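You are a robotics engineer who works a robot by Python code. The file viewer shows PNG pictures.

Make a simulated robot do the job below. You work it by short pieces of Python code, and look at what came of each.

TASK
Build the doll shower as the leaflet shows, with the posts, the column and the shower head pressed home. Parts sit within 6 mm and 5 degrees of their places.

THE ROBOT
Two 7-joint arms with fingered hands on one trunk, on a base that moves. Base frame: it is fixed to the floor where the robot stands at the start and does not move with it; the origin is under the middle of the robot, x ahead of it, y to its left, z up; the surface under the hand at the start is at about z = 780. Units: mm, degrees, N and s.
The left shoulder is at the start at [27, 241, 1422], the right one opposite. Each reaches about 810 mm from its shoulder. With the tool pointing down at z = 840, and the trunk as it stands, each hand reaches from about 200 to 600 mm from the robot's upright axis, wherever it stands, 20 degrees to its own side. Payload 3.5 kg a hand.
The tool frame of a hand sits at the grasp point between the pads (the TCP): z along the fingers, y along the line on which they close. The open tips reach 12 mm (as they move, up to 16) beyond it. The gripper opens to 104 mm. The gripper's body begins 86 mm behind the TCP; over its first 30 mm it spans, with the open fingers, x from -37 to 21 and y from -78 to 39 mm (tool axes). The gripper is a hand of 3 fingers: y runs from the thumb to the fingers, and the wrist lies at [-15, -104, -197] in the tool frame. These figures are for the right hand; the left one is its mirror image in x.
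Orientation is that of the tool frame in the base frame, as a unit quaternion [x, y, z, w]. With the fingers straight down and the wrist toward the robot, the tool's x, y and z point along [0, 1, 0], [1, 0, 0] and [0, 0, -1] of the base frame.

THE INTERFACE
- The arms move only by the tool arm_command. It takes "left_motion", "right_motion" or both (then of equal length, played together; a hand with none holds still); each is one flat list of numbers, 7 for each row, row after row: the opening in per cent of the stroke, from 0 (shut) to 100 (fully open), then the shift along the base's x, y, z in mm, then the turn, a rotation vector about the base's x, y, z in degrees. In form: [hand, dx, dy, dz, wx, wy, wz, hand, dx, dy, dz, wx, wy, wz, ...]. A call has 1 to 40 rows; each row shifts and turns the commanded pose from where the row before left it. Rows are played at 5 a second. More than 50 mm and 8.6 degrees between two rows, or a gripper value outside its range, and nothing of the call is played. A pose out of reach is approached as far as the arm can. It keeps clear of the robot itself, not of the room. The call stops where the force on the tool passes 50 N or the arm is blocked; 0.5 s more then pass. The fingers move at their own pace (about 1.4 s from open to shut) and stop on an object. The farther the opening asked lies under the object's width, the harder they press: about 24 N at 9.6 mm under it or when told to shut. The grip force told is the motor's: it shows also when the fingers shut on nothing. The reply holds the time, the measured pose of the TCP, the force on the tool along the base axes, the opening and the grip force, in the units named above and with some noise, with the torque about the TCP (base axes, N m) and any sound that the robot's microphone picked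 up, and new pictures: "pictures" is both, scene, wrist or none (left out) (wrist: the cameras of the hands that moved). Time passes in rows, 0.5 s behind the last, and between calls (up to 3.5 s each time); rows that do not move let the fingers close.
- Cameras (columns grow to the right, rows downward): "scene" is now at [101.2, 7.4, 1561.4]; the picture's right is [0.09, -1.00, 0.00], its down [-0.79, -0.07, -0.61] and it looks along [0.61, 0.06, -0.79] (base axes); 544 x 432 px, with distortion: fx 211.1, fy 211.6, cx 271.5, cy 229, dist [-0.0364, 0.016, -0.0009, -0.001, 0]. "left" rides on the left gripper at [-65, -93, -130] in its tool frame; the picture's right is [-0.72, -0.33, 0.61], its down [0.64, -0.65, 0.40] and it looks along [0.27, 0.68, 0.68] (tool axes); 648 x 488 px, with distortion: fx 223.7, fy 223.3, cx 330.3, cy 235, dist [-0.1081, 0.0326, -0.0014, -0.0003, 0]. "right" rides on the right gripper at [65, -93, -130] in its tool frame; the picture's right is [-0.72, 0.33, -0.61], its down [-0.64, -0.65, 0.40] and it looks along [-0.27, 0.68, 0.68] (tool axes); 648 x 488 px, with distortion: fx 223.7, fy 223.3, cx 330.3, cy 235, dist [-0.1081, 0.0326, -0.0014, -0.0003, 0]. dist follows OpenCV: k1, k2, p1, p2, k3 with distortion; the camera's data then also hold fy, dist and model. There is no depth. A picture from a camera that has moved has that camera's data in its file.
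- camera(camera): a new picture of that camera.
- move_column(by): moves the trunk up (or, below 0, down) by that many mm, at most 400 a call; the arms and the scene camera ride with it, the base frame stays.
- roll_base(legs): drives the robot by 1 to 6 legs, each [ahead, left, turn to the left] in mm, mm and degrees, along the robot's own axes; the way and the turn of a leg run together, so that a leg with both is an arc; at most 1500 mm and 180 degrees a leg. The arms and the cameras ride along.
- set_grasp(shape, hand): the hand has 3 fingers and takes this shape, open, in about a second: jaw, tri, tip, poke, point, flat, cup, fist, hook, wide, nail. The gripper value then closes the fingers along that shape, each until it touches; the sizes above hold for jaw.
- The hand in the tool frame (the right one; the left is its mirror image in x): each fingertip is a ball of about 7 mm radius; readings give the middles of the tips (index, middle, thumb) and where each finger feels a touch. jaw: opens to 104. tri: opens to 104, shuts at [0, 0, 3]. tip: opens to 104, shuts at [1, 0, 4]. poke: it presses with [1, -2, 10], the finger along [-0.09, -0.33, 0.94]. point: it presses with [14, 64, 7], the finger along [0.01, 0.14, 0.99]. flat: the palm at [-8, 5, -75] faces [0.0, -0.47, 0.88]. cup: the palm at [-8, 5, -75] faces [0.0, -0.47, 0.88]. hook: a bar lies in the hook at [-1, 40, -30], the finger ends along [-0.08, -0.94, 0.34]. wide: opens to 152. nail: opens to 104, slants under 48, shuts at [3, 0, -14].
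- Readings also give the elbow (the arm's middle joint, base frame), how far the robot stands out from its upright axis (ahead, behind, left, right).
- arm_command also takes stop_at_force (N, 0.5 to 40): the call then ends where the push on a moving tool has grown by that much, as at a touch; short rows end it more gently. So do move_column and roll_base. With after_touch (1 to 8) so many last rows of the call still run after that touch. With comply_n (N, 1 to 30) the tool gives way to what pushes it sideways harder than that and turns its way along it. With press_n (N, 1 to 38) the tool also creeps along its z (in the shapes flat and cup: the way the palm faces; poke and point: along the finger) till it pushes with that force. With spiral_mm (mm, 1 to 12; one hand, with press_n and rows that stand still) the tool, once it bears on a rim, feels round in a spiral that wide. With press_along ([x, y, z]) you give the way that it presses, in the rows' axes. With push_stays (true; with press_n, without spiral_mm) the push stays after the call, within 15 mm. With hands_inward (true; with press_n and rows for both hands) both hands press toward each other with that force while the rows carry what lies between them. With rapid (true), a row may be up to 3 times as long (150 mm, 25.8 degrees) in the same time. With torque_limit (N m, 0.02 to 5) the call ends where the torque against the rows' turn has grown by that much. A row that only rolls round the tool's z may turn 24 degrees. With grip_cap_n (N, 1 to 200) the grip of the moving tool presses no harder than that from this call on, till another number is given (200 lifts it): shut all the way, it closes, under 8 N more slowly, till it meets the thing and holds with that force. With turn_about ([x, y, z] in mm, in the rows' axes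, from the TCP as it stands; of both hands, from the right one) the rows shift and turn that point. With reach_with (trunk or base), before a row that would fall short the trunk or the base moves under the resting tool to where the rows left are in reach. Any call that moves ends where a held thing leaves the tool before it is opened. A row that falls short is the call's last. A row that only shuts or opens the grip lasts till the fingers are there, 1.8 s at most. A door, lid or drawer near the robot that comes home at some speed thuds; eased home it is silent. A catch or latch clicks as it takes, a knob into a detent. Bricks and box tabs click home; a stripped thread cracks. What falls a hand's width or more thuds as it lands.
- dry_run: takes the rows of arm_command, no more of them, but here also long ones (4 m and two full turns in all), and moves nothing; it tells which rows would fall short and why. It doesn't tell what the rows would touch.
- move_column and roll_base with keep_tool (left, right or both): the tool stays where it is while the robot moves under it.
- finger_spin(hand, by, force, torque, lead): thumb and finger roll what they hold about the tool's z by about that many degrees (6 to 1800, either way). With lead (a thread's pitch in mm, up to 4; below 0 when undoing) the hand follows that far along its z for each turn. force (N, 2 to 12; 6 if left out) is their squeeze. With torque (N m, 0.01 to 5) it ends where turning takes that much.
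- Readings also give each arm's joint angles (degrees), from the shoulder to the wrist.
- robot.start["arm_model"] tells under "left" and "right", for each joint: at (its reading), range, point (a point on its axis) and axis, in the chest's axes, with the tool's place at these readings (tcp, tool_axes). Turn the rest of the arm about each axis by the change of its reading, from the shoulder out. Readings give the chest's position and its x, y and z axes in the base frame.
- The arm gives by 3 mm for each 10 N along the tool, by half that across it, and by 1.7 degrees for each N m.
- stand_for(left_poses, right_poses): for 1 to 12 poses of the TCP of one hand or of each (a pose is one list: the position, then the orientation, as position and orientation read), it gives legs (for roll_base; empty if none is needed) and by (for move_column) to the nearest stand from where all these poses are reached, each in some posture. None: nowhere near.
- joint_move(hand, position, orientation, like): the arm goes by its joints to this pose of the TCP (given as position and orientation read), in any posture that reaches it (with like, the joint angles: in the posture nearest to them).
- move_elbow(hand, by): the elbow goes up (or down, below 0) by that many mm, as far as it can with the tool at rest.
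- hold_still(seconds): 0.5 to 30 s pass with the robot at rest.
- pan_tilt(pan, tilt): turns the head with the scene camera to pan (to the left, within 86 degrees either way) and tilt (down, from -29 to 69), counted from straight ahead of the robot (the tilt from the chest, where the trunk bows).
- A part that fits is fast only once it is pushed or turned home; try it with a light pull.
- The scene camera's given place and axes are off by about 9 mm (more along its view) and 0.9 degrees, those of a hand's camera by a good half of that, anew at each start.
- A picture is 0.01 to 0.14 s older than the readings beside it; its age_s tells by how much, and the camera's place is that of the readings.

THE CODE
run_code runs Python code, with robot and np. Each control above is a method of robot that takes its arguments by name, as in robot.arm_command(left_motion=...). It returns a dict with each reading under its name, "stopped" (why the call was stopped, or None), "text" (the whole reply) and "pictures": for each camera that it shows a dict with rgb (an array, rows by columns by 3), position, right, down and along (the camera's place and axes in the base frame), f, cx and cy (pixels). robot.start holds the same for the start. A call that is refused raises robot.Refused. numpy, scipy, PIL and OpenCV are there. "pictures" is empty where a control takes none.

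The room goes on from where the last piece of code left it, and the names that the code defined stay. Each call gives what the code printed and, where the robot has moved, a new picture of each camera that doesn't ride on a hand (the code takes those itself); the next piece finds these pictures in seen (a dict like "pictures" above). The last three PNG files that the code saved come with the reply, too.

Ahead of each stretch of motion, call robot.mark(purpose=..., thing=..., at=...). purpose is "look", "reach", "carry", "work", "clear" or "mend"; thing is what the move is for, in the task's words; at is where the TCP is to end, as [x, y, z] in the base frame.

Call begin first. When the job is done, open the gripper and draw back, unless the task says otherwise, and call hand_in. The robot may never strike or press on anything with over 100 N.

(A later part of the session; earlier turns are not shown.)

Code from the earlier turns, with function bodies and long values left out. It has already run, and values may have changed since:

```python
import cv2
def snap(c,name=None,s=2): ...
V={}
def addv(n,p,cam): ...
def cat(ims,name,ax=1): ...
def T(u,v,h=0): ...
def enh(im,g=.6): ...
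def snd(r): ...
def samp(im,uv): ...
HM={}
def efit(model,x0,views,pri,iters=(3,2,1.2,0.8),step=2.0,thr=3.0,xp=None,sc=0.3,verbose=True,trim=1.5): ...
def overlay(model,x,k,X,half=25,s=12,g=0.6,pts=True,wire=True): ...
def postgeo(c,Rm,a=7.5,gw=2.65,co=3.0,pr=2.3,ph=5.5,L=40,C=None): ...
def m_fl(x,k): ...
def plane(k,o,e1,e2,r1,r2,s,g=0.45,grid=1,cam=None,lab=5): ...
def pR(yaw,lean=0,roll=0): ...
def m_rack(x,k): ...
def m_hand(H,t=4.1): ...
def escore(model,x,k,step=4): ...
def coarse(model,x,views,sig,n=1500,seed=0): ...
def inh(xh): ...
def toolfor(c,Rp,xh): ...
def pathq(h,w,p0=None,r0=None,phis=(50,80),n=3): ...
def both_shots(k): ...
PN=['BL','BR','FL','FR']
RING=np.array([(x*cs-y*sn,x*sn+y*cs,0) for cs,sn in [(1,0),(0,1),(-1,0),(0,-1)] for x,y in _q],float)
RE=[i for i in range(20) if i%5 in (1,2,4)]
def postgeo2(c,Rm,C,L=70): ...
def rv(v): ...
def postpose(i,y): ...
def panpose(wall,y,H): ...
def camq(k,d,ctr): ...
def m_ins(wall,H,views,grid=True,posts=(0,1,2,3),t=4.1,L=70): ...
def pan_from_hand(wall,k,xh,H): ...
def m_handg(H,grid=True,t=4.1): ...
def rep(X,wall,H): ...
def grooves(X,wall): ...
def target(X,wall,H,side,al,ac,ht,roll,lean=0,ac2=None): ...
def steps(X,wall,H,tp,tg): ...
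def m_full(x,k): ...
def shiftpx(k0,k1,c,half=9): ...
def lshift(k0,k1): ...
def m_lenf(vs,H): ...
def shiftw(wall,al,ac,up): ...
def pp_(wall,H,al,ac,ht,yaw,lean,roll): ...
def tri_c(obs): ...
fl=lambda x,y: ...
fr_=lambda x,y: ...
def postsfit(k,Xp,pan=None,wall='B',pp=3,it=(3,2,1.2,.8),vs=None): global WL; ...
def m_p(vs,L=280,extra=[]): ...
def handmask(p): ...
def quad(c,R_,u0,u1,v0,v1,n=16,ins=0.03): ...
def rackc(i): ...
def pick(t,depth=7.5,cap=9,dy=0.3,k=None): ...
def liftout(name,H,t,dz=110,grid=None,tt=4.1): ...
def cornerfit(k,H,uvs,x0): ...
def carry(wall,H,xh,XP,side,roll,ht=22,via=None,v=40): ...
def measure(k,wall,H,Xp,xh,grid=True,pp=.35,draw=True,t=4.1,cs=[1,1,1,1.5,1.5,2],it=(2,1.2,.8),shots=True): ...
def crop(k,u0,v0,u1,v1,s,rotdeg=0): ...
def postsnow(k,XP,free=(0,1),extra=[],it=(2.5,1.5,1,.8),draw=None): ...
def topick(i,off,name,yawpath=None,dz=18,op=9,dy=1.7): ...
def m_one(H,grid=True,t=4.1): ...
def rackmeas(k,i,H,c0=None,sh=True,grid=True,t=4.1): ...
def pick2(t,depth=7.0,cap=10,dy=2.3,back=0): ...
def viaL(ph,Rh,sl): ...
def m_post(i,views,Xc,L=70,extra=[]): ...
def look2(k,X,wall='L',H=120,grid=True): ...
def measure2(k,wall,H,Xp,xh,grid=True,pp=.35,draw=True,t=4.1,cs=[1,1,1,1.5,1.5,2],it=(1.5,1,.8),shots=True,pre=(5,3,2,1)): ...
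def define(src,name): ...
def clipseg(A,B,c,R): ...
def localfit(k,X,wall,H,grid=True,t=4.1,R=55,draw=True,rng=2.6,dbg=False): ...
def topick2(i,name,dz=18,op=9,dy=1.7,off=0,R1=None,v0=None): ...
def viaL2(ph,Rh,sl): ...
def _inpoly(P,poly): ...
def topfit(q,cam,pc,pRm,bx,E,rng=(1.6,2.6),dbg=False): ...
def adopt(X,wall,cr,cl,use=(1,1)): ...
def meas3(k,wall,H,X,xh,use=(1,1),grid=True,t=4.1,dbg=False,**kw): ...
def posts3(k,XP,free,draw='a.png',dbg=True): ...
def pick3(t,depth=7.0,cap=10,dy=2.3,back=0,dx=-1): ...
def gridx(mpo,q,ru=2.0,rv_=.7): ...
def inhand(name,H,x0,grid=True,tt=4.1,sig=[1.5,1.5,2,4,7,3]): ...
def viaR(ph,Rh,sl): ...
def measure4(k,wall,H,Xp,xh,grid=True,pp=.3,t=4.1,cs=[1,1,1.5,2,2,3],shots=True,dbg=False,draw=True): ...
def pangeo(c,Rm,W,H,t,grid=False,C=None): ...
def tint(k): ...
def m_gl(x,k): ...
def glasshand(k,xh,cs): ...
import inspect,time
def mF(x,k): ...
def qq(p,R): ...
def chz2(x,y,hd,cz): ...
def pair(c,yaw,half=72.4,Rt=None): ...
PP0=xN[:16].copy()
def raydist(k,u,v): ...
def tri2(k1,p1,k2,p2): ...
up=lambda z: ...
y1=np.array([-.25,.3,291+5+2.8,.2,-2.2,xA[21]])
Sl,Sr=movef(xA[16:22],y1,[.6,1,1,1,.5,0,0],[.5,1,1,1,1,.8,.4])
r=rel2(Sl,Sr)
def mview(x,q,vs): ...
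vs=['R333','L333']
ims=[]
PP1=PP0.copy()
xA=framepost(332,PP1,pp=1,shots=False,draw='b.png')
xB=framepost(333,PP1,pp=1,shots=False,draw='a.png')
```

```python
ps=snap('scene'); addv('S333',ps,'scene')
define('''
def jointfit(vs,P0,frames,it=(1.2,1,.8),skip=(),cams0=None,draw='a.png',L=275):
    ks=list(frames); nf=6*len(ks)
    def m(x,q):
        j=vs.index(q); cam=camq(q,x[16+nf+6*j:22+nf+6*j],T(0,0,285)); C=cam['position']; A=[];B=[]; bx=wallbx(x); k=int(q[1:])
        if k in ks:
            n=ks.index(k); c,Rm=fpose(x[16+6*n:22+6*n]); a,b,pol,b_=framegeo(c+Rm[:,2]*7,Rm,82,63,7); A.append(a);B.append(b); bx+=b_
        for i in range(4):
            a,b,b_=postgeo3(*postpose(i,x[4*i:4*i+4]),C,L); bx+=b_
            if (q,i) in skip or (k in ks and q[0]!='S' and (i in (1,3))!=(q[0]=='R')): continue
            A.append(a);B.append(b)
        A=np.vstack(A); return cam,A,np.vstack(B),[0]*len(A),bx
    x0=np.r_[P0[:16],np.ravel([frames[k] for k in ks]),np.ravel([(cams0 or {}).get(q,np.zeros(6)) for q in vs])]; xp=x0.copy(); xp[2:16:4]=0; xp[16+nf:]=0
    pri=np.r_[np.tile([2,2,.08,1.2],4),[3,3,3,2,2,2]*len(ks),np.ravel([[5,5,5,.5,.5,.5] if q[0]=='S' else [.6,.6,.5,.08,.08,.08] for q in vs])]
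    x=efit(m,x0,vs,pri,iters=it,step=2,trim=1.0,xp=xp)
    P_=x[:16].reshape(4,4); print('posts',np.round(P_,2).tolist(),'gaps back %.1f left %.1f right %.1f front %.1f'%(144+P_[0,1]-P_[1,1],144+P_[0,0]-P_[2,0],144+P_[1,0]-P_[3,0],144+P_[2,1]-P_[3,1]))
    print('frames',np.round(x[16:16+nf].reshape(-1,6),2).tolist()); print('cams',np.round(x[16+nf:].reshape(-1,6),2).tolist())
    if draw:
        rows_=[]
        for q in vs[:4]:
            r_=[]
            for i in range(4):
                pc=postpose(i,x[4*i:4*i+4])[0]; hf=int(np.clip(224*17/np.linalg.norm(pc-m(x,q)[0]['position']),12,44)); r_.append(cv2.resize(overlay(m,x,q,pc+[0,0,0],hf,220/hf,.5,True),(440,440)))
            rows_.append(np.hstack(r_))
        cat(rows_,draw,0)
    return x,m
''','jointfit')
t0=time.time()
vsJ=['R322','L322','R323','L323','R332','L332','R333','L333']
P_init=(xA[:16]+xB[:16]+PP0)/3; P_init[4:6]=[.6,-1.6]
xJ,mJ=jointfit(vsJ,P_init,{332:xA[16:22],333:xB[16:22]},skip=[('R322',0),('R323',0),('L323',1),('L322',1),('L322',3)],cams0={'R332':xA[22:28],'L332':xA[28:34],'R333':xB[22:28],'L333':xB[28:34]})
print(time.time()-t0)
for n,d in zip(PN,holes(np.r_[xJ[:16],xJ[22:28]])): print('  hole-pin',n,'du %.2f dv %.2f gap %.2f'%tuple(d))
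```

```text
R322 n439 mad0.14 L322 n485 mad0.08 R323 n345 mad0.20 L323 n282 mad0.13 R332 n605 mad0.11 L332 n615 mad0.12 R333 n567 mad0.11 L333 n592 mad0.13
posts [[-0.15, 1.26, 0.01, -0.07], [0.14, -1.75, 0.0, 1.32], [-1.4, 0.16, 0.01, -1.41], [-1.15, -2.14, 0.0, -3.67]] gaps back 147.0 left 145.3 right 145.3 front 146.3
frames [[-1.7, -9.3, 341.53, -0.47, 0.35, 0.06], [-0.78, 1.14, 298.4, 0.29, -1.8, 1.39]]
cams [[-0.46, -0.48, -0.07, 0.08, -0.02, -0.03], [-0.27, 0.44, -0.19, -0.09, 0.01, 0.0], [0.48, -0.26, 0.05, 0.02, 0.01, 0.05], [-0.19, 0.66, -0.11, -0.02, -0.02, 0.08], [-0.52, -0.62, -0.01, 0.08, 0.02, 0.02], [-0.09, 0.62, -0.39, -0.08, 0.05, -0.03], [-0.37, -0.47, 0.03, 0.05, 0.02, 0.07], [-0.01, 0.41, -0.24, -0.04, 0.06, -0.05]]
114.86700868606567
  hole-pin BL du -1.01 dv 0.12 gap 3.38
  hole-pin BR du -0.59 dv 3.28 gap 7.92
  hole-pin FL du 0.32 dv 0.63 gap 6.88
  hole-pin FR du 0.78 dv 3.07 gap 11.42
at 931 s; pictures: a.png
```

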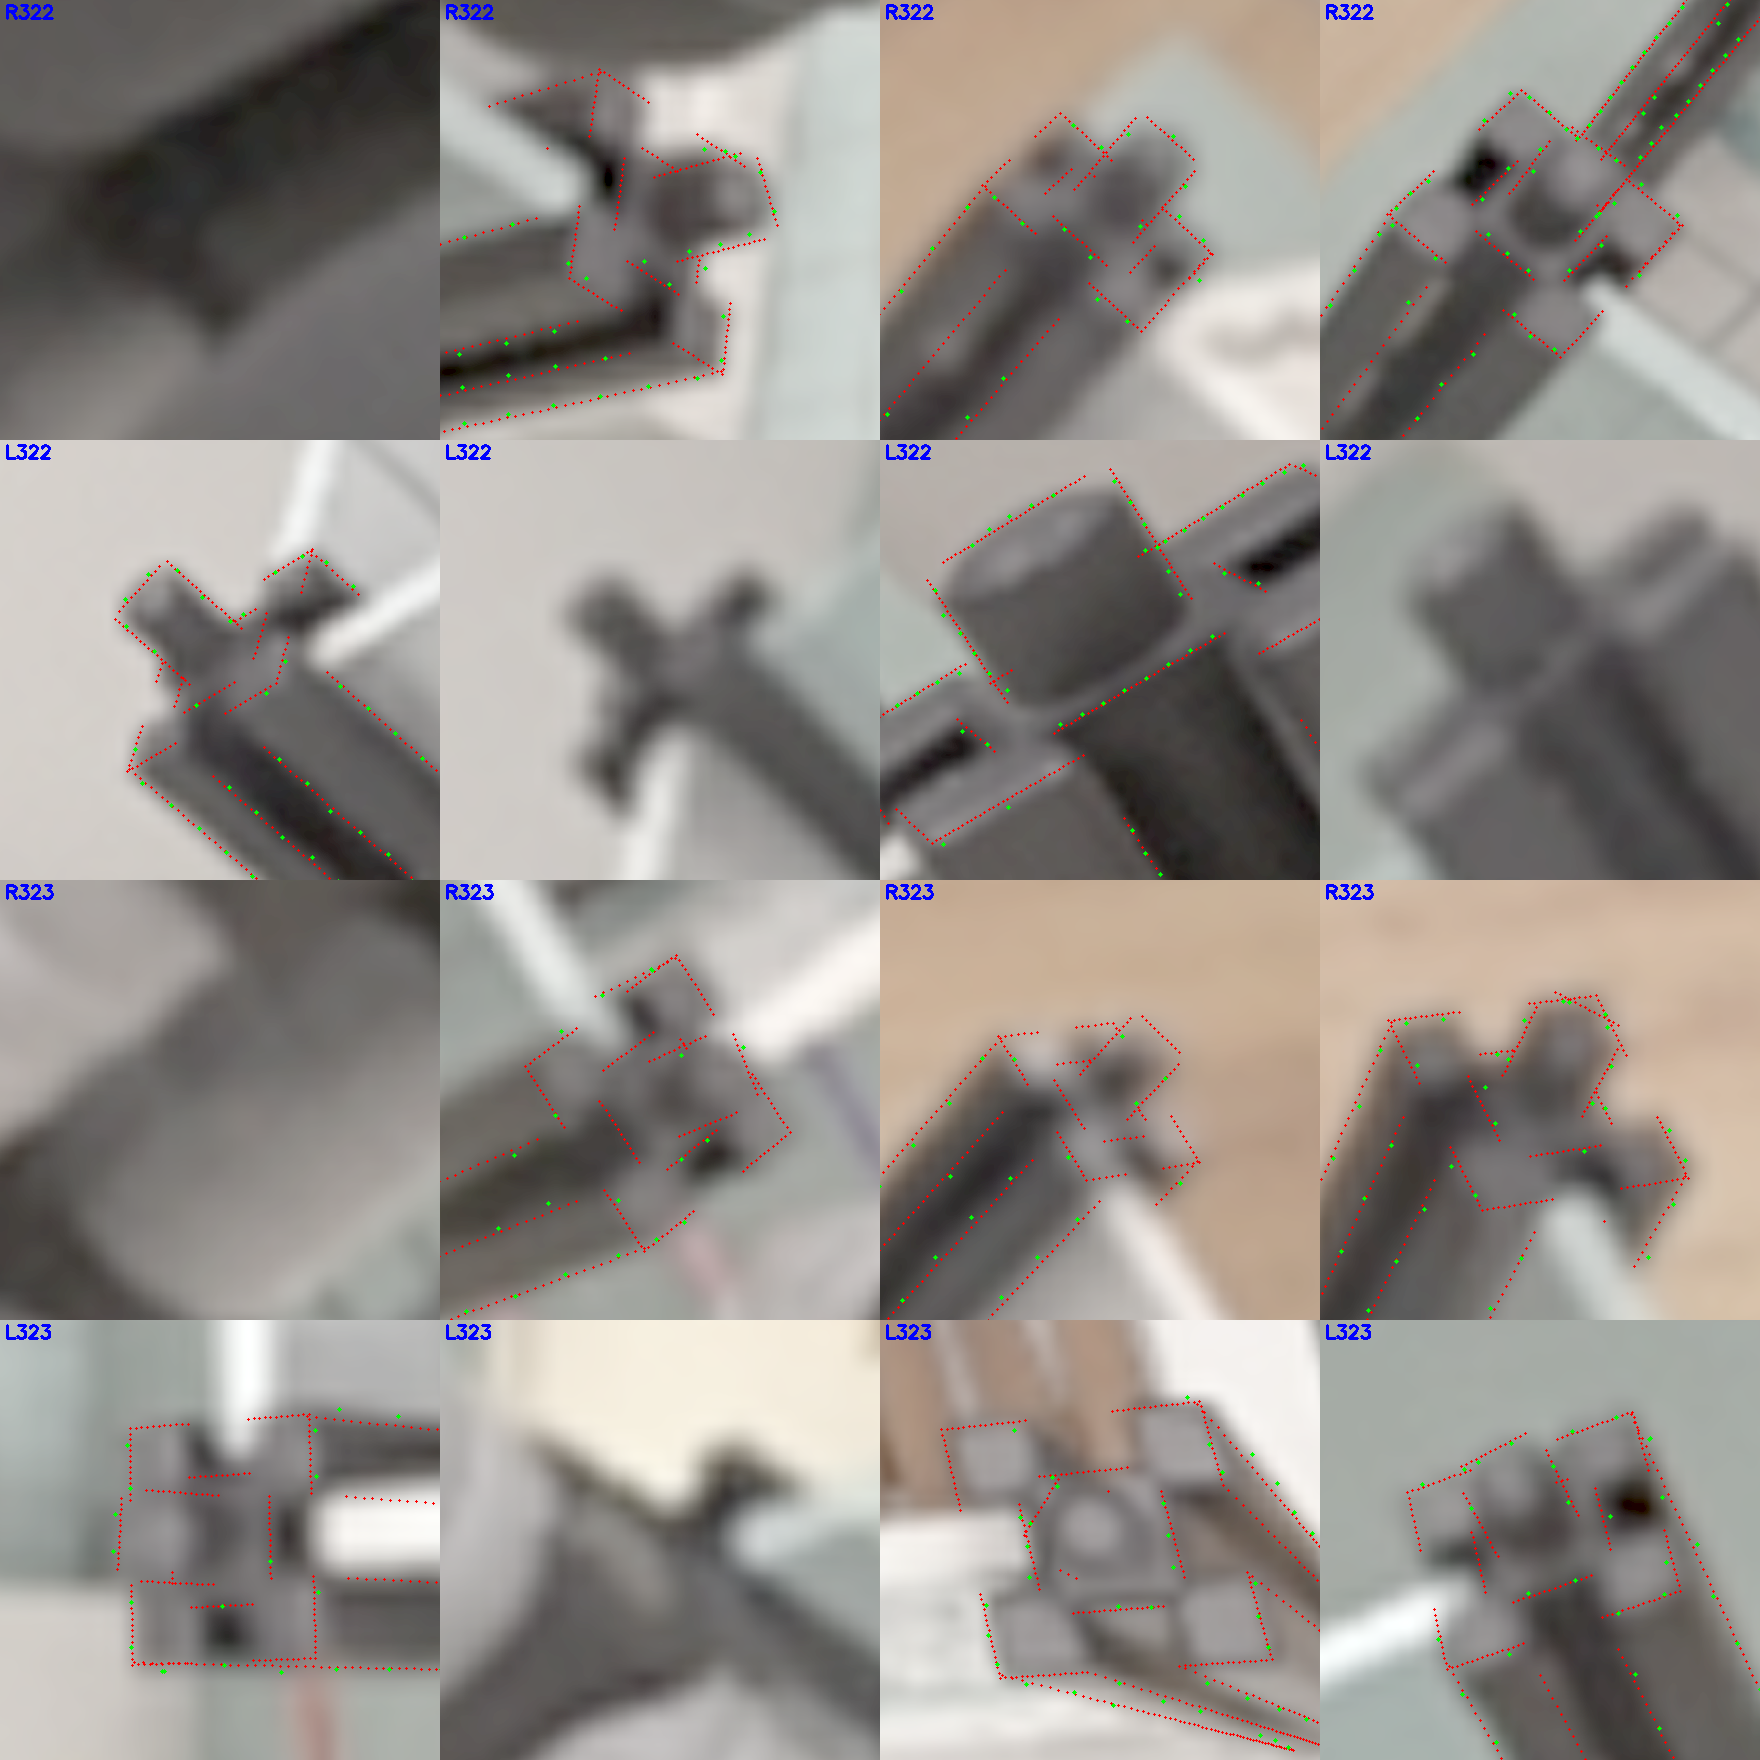

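```python
PPJ=xJ[:16].copy(); PPJ[3::4]=[0.6,-0.5,-2,-1]; PPJ[2::4]=0
define('''
def mv2(dl,dr,fl,fz=None,**kw):
    """dl, dr: (du,dv,dh) of the left and right hand in the shower's axes"""
    fl=np.array(fl,float)/np.sum(fl); fz=fl if fz is None else np.array(fz,float)/np.sum(fz)
    S=[[RTm@np.array([d[0]*a,d[1]*a,d[2]*b]) for a,b in zip(fl,fz)] for d in (dl,dr)]
    r=rel2(S[0],S[1],**kw); print(r['stopped'],snd(r)); return r
''','mv2')
robot.mark(purpose='carry',thing='top frame',at=list(map(float,T(0,-72.8,290))))
r=mv2((.55,-.25,-5.8),(.55,-.25,-3.6),[1,1,0,0],[1,1,1.2,1.2],stop_at_force=2)
xC=framepost(334,PPJ,pp=[.4,.1,.15,.1],it=(1.5,1,.8))
```

```text
t 932.5 stopped None
left [ 545.8  495.3 1101.3] rv [ -0.8   -0.8  -84.04] F [0.3, 0.9, -0.3] M [-0.06, -0.02, 0.03] w 15.9 gf 10.5 J [49.4, 25.9, -46.9, 90.7, 76.4, -78.8, -41.0]
right [ 559.8  350.9 1107.5] rv [-1.01  1.01 96.42] F [0.9, -0.6, -0.4] M [-0.03, 0.01, 0.0] w 16.4 gf 10.0 J [52.2, 21.2, -45.0, 83.9, 76.6, -86.1, -49.4]
  touch left [[-7.7, 9.2, 3.9], [9.3, 8.5, 4.6], [0.0, -10.3, 3.6]] tips [[-7.8, 13.8, 3.4], [8.9, 15.3, 2.9], [0.1, -15.0, 3.4]]
  touch right [[5.2, 9.6, 3.4], [-10.6, 10.0, 4.0], [-0.1, -9.3, 3.2]] tips [[5.8, 15.2, 4.4], [-10.8, 14.3, 4.0], [0.3, -14.0, 3.0]]
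None []
  R334 n221 mad0.11
right [ 552.16  425.74 1103.94    6.2    -2.6     0.56] tcp in frame [ -0.23 -73.55  -0.05] [ 1.37 -0.46 90.13]
  L334 n234 mad0.10
left [ 552.68  423.53 1103.22    6.35   -2.71    0.61] tcp in frame [-0.57 72.42 -1.24] [  1.67  -0.38 -90.33]
by localize [[0.26, 2.06, 294.23, 0.31, -2.63, 0.53], [0.16, 0.35, 294.32, 0.56, -2.66, 0.58]]
  R334 n785 mad0.12 L334 n897 mad0.12
posts [[-0.2, 1.48, -0.01, 0.48], [0.16, -1.76, 0.01, -0.02], [-1.43, 0.16, 0.0, -2.02], [-1.21, -2.15, -0.0, -1.51]]
frame [  0.33   1.09 294.36   0.49  -2.68   0.75] cams [0.16, -0.62, -0.06, 0.1, 0.02, 0.11, 0.09, 0.57, -0.05, -0.1, 0.08, -0.06]
  hole-pin BL du -0.08 dv 0.06 gap -0.94
  hole-pin BR du 0.77 dv 3.54 gap 5.78
  hole-pin FL du 1.19 dv 0.28 gap 0.94
  hole-pin FR du 2.19 dv 2.80 gap 7.67
at 933 s; pictures: scene, a.png
```

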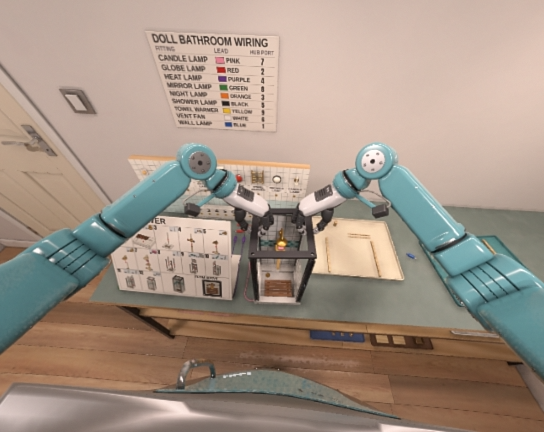

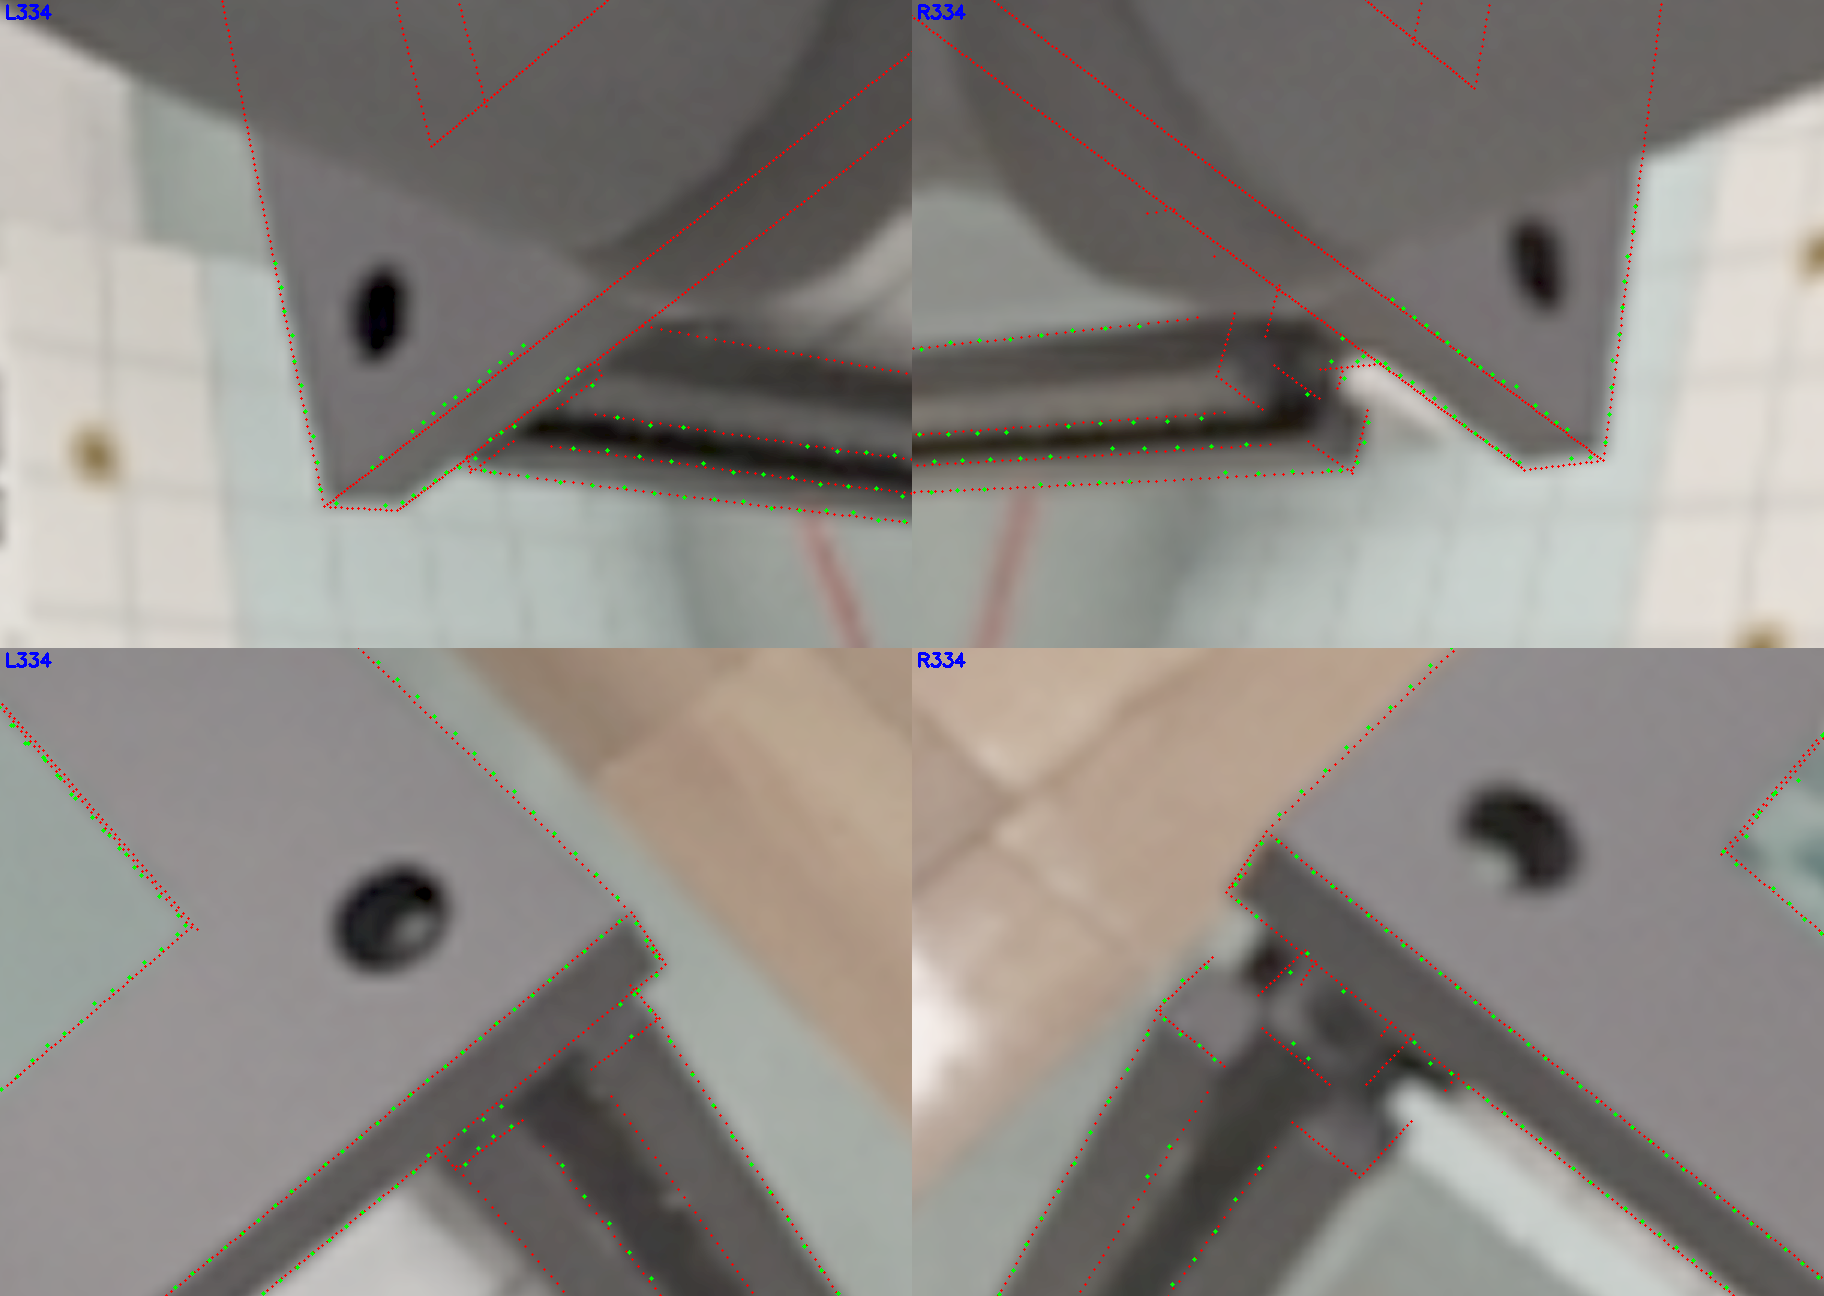

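```python
ims=[]
for q,(u0,v0) in (('R334',(210,120)),('L334',(230,120))):
    im=enh(crop(q,u0,v0,u0+210,v0+240,4.5),.55).copy(); mk=HM.get(q,HM[V[q]['cam']]); mm=cv2.resize(mk[v0:v0+240,u0:u0+210].astype(np.uint8),(945,1080),interpolation=cv2.INTER_NEAREST)
    cs_,_=cv2.findContours((mm==0).astype(np.uint8),cv2.RETR_LIST,cv2.CHAIN_APPROX_SIMPLE); cv2.drawContours(im,cs_,-1,(0,255,255),1)
    for u in range(u0,u0+210,10):
        for v in range(v0,v0+240,10): cv2.circle(im,(int((u-u0)*4.5),int((v-v0)*4.5)),2 if (u%50 or v%50) else 4,(255,0,0),-1)
    for u in range(250,u0+210,50): cv2.putText(im,str(u),(int((u-u0)*4.5)-15,16),0,.6,(0,0,255),2)
    for v in range(150,v0+240,50): cv2.putText(im,str(v),(2,int((v-v0)*4.5)+5),0,.6,(0,0,255),2)
    ims.append(im)
cat(ims,'a.png')
```

```text
at 933 s; pictures: a.png
```

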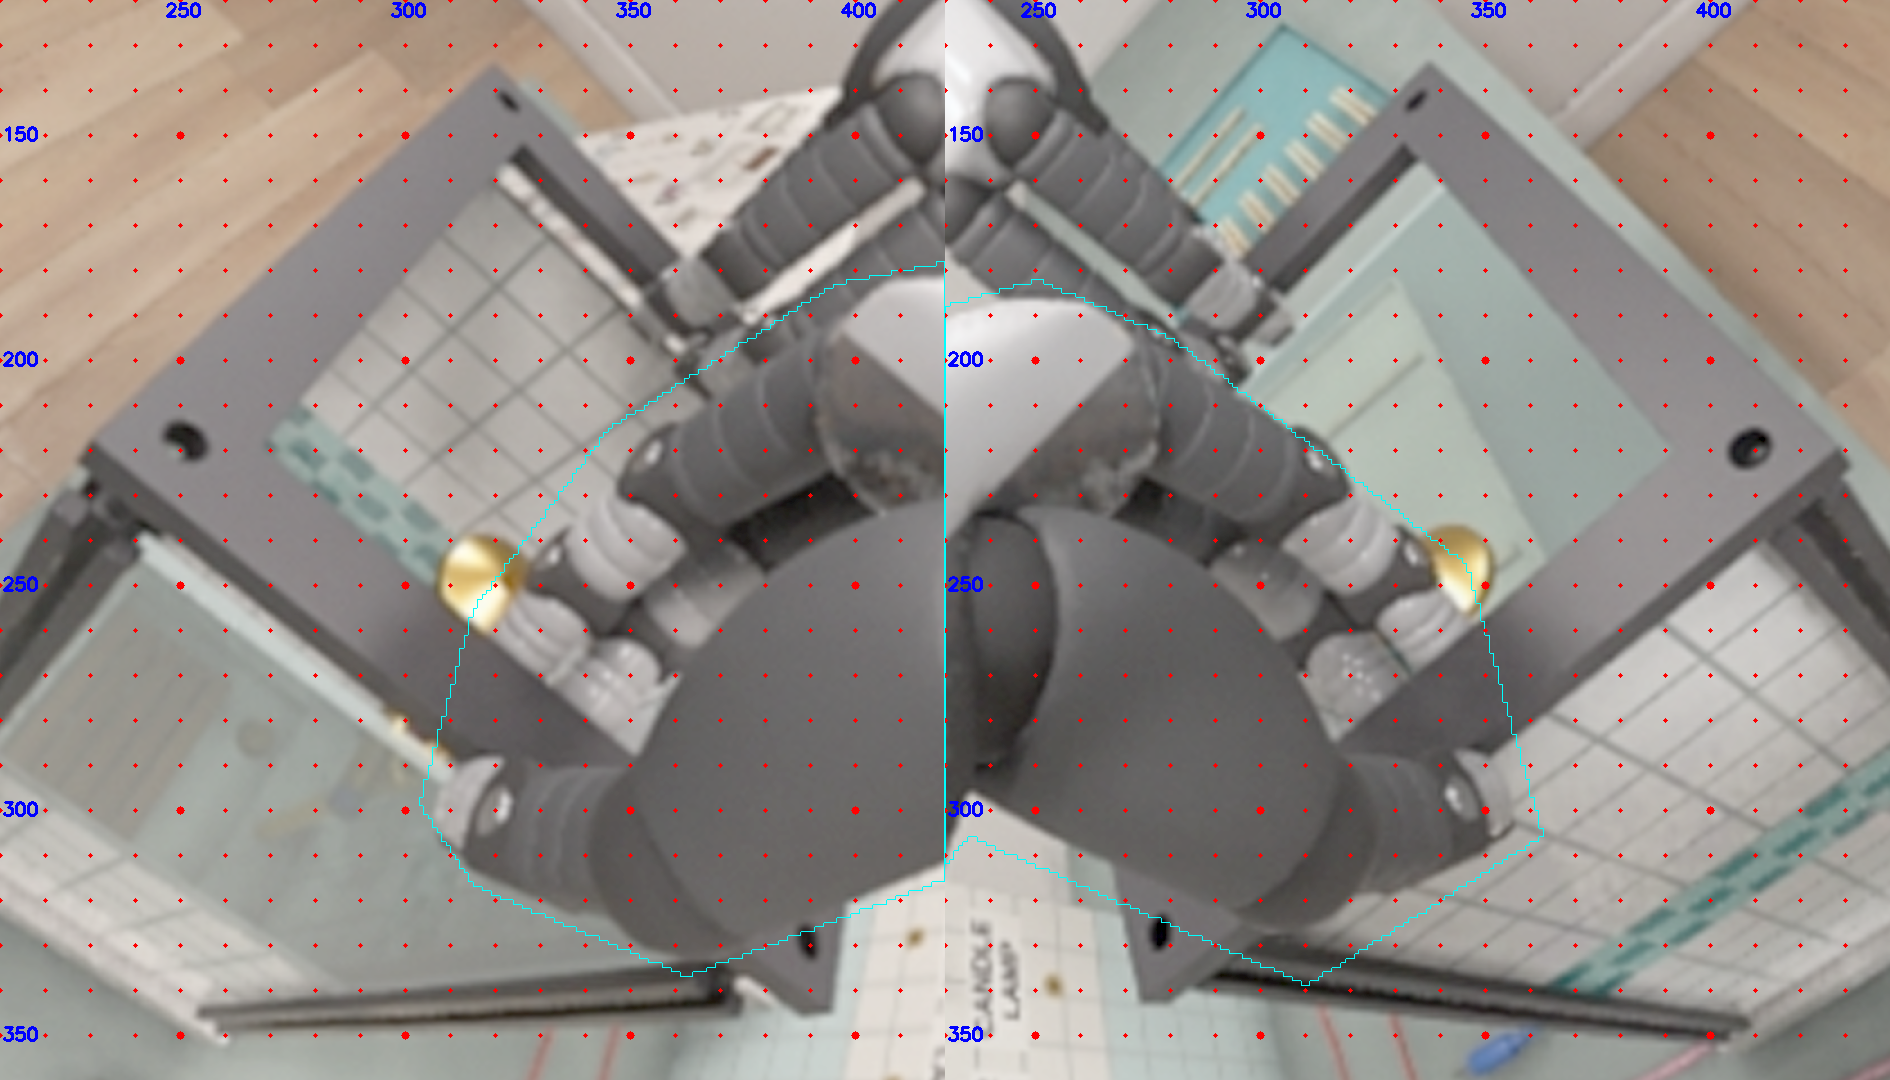

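```python
def mkmask(polys):
    mk=np.ones((488,648),np.uint8)
    for p in polys: cv2.fillPoly(mk,[np.array(p,np.int32)],0)
    return mk
MKF={'right':mkmask([[(648,100),(420,100),(395,138),(362,172),(350,185),(358,203),(344,226),(324,243),(318,258),(328,270),(347,286),(316,286),(303,298),(312,314),(340,324),(348,333),(360,335),(372,331),(397,321),(440,302),(500,488),(648,488)]]),
     'left':mkmask([[(0,100),(240,100),(266,145),(293,170),(309,192),(300,204),(322,223),(339,245),(346,258),(336,270),(320,285),(351,284),(360,298),(354,310),(324,324),(314,331),(300,329),(267,314),(235,299),(170,488),(0,488)]])}
define('''
def cornerloc(k,x,draw='a.png',R=48,Lp=60):
    out=holes(x).copy(); ims=[]; c,Rm=fpose(x[16:22])
    for i in range(4):
        q=('R%d' if i in (1,3) else 'L%d')%k; j=0 if q[0]=='R' else 1; HM[q]=MKF[V[q]['cam']]
        cam=camq(q,x[22+6*j:28+6*j],T(0,0,285)); C=cam['position']; pc,pR=postpose(i,x[4*i:4*i+4]); hc=c+Rm@np.r_[PUV[i],7]
        n_=(pc-C)/np.linalg.norm(pc-C); e1=np.cross([0,0,1.],n_); e1/=np.linalg.norm(e1); E=np.array([e1,np.cross(n_,e1)])
        fa,fb,_,fbx=framegeo(c+Rm[:,2]*7,Rm,82,63,7); A=[];B=[]
        for a,b in zip(fa,fb):
            tt=np.linspace(0,1,83); ok=np.linalg.norm(a+(b-a)*tt[:,None]-hc,axis=1)<R
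            if ok.sum()>3: A.append(a+(b-a)*tt[ok][0]);B.append(a+(b-a)*tt[ok][-1])
        an=np.linspace(0,2*np.pi,9); cir=hc+(np.c_[np.cos(an),np.sin(an),0*an]*3.3)@Rm.T
        A=np.array(A+list(cir[:-1]));B=np.array(B+list(cir[1:]))
        pa,pb,pbx=postgeo3(pc,pR,C,Lp); wb=wallbx(x)
        def mf_(z,q): d=z@E; return cam,A+d,B+d,[0]*len(A),[(u[0]+d,u[1],u[2]) for u in fbx]
        zf=efit(mf_,np.zeros(2),[q],[1,1],iters=(1.4,1,.8),step=1,trim=.7,verbose=False); Mf=efit.M[q]; sf=efit.sd
        def mp_(z,q): d=z@E; return cam,pa+d,pb+d,[0]*len(pa),[(u[0]+d,u[1],u[2]) for u in pbx+wb]+[(u[0]+zf@E+n_*0,u[1],np.array(u[2])+.9) for u in fbx]
        zp=efit(mp_,np.zeros(2),[q],[1,.4],iters=(1.4,1,.8),step=1,trim=.7,verbose=False); Mp=efit.M[q]; sp=efit.sd
        # lateral from the post, along the sight line's height from the frame only where the post top is hidden
        d=(zf-zp); lat=RTm.T@E[0]; up=RTm.T@E[1]; hz=np.r_[up[:2],0]; hz/=hz@hz
        out[i]+=lat*d[0]+hz*d[1]
        print('  local',PN[i],'frame',np.round(zf,2),'post',np.round(zp,2),'sd',np.round(sp,2),'-> du %.2f dv %.2f gap %.2f'%tuple(out[i]))
        def mm(z,q): a=mf_(zf,q);b=mp_(zp,q); return cam,np.vstack([a[1],b[1]]),np.vstack([a[2],b[2]]),a[3]+b[3],a[4]+[(u[0]+zp@E,u[1],u[2]) for u in pbx+wb]
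        efit.M={q:(0,0,np.vstack([Mf[2],Mp[2]]))}
        ims.append(overlay(mm,0,q,pc+[0,0,5],(38,27),12,.55,True))
    if draw: cat([np.hstack(ims[:2]),np.hstack(ims[2:])],draw,0)
    return out
''','cornerloc')
print('333'); o=cornerloc(333,np.r_[xJ[:16],xJ[22:28],xJ[28+36:28+48]],draw=None)
print('334'); o=cornerloc(334,xC)
```

```text
333
  local BL frame [-0.34  0.04] post [-0.01  0.1 ] sd [0.04 0.22] -> du -1.27 dv -0.11 gap 3.38
  local BR frame [0.14 0.05] post [0.01 0.02] sd [0.04 0.17] -> du -0.61 dv 3.41 gap 7.92
  local FL frame [-0.01  0.  ] post [-0.04  0.07] sd [0.05 0.21] -> du 0.36 dv 0.72 gap 6.88
  local FR frame [ 0.03 -0.01] post [-0.01  0.03] sd [0.04 0.14] -> du 0.74 dv 3.02 gap 11.42
334
  local BL frame [-0.24  0.06] post [-0.03 -0.15] sd [0.04 0.34] -> du 0.05 dv -0.29 gap -0.94
  local BR frame [ 0.25 -0.  ] post [0.02 0.2 ] sd [0.04 0.17] -> du 0.39 dv 3.58 gap 5.78
  local FL frame [-0.04  0.02] post [-0.03  0.21] sd [0.05 0.29] -> du 1.21 dv 0.50 gap 0.94
  local FR frame [0.06 0.01] post [0.04 0.02] sd [0.05 0.15] -> du 2.18 dv 2.78 gap 7.67
at 933 s; pictures: a.png
```

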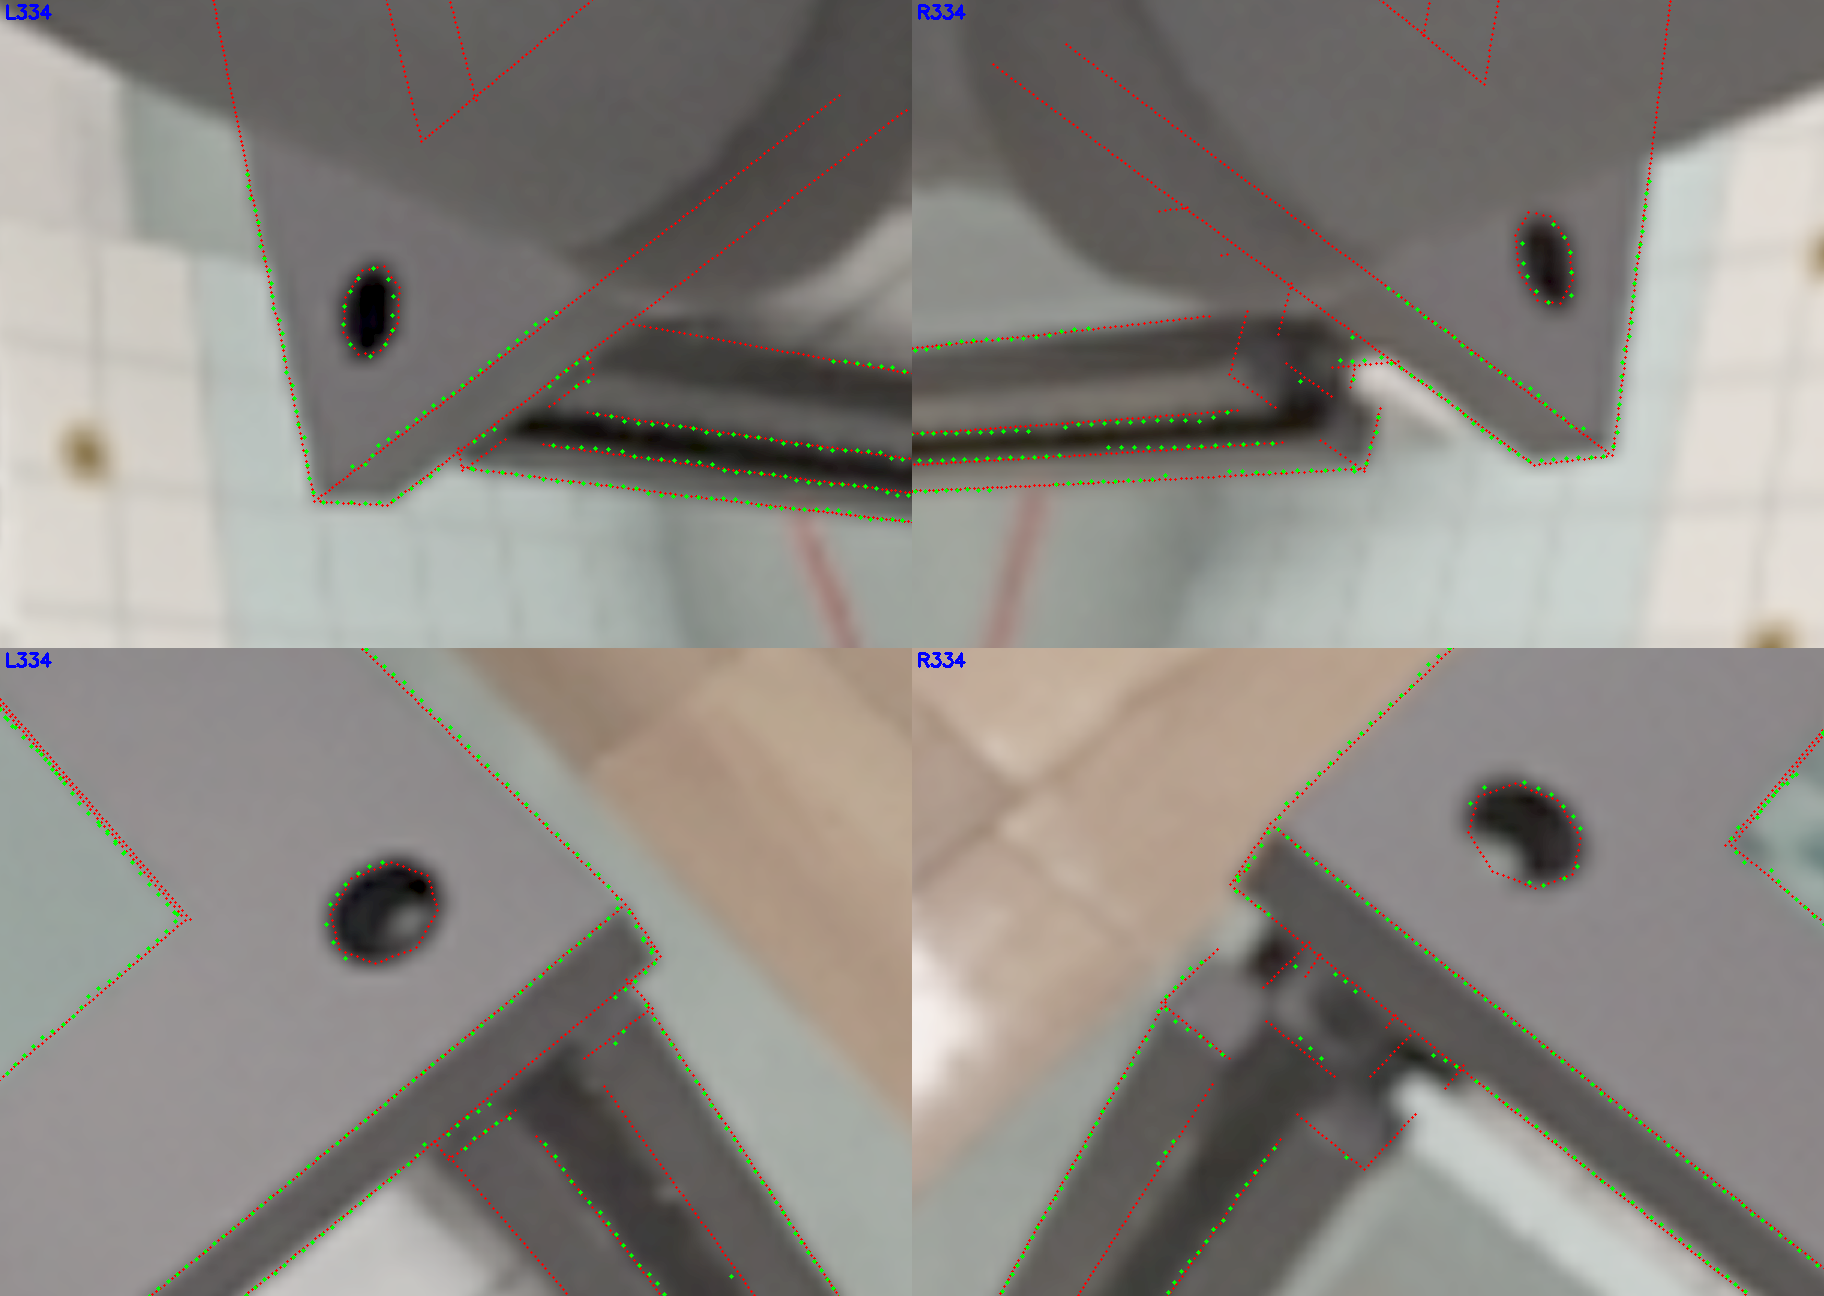

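```python
r=mv2((-.6,-.25,-4.2),(-.7,-.25,-3.0),[1,0,0,0],[.4,1,1.2,1.2],stop_at_force=2)
both_shots(335); HM['R335']=MKF['right']; HM['L335']=MKF['left']
xD=framepost(335,PPJ,pp=[.5,.1,.5,.1],it=(1.5,1,.8),shots=False,draw=None); o=cornerloc(335,xD)
```

```text
t 933.7 stopped None
left [ 544.2  494.6 1096. ] rv [ -0.8   -0.8  -84.15] F [0.4, -0.2, 0.6] M [-0.04, -0.04, 0.05] w 15.9 gf 10.5 J [48.9, 25.8, -47.0, 90.5, 76.2, -78.3, -41.5]
right [ 560.3  350.5 1104.6] rv [-0.91  1.1  96.42] F [-0.3, -0.6, -0.7] M [-0.03, 0.06, -0.03] w 16.4 gf 9.8 J [51.7, 21.3, -45.1, 84.0, 76.4, -85.8, -49.5]
  touch left [[-8.3, 9.7, 3.6], [8.7, 8.7, 3.3], [0.4, -10.3, 3.5]] tips [[-7.8, 13.8, 3.4], [8.9, 15.3, 2.9], [0.1, -15.0, 3.4]]
  touch right [[5.3, 10.3, 4.3], [-10.9, 9.7, 4.5], [0.0, -8.6, 3.6]] tips [[5.8, 15.2, 4.4], [-10.8, 14.3, 4.0], [0.3, -14.0, 3.0]]
None []
  R335 n226 mad0.09
right [ 551.62  424.15 1099.19    5.96   -3.25    0.02] tcp in frame [ -0.13 -73.84   0.03] [ 1.95  0.07 90.38]
  L335 n234 mad0.10
left [ 552.66  424.26 1099.06    6.06   -3.39    0.06] tcp in frame [-0.54 72.47 -1.16] [  2.28   0.12 -90.13]
by localize [[-0.27, 1.66, 289.41, 0.08, -3.21, -0.03], [-0.5, 0.3, 289.94, 0.3, -3.3, 0.07]]
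  R335 n790 mad0.11 L335 n895 mad0.12
posts [[-0.26, 1.17, -0.0, 0.37], [0.14, -1.72, 0.01, 0.11], [-1.45, 0.14, 0.0, -2.04], [-1.18, -2.15, -0.0, -1.37]]
frame [ -0.38   0.87 289.79   0.23  -3.29   0.21] cams [-0.07, -0.43, 0.15, 0.09, 0.04, 0.08, 0.06, 0.47, -0.24, -0.06, 0.07, -0.03]
  hole-pin BL du -0.40 dv -0.17 gap -5.61
  hole-pin BR du -0.24 dv 3.03 gap 2.64
  hole-pin FL du 0.82 dv 0.34 gap -5.07
  hole-pin FR du 1.12 dv 2.93 gap 3.19
  local BL frame [-0.28  0.07] post [-0.01 -0.05] sd [0.04 0.4 ] -> du -0.39 dv -0.50 gap -5.61
  local BR frame [ 0.29 -0.01] post [0.06 0.13] sd [0.04 0.18] -> du -0.54 dv 3.11 gap 2.64
  local FL frame [-0.03  0.  ] post [0.   0.22] sd [0.05 0.38] -> du 0.80 dv 0.60 gap -5.07
  local FR frame [ 0.04 -0.  ] post [-0.01 -0.11] sd [0.05 0.16] -> du 1.05 dv 3.05 gap 3.19
at 934 s; pictures: scene, a.png
```

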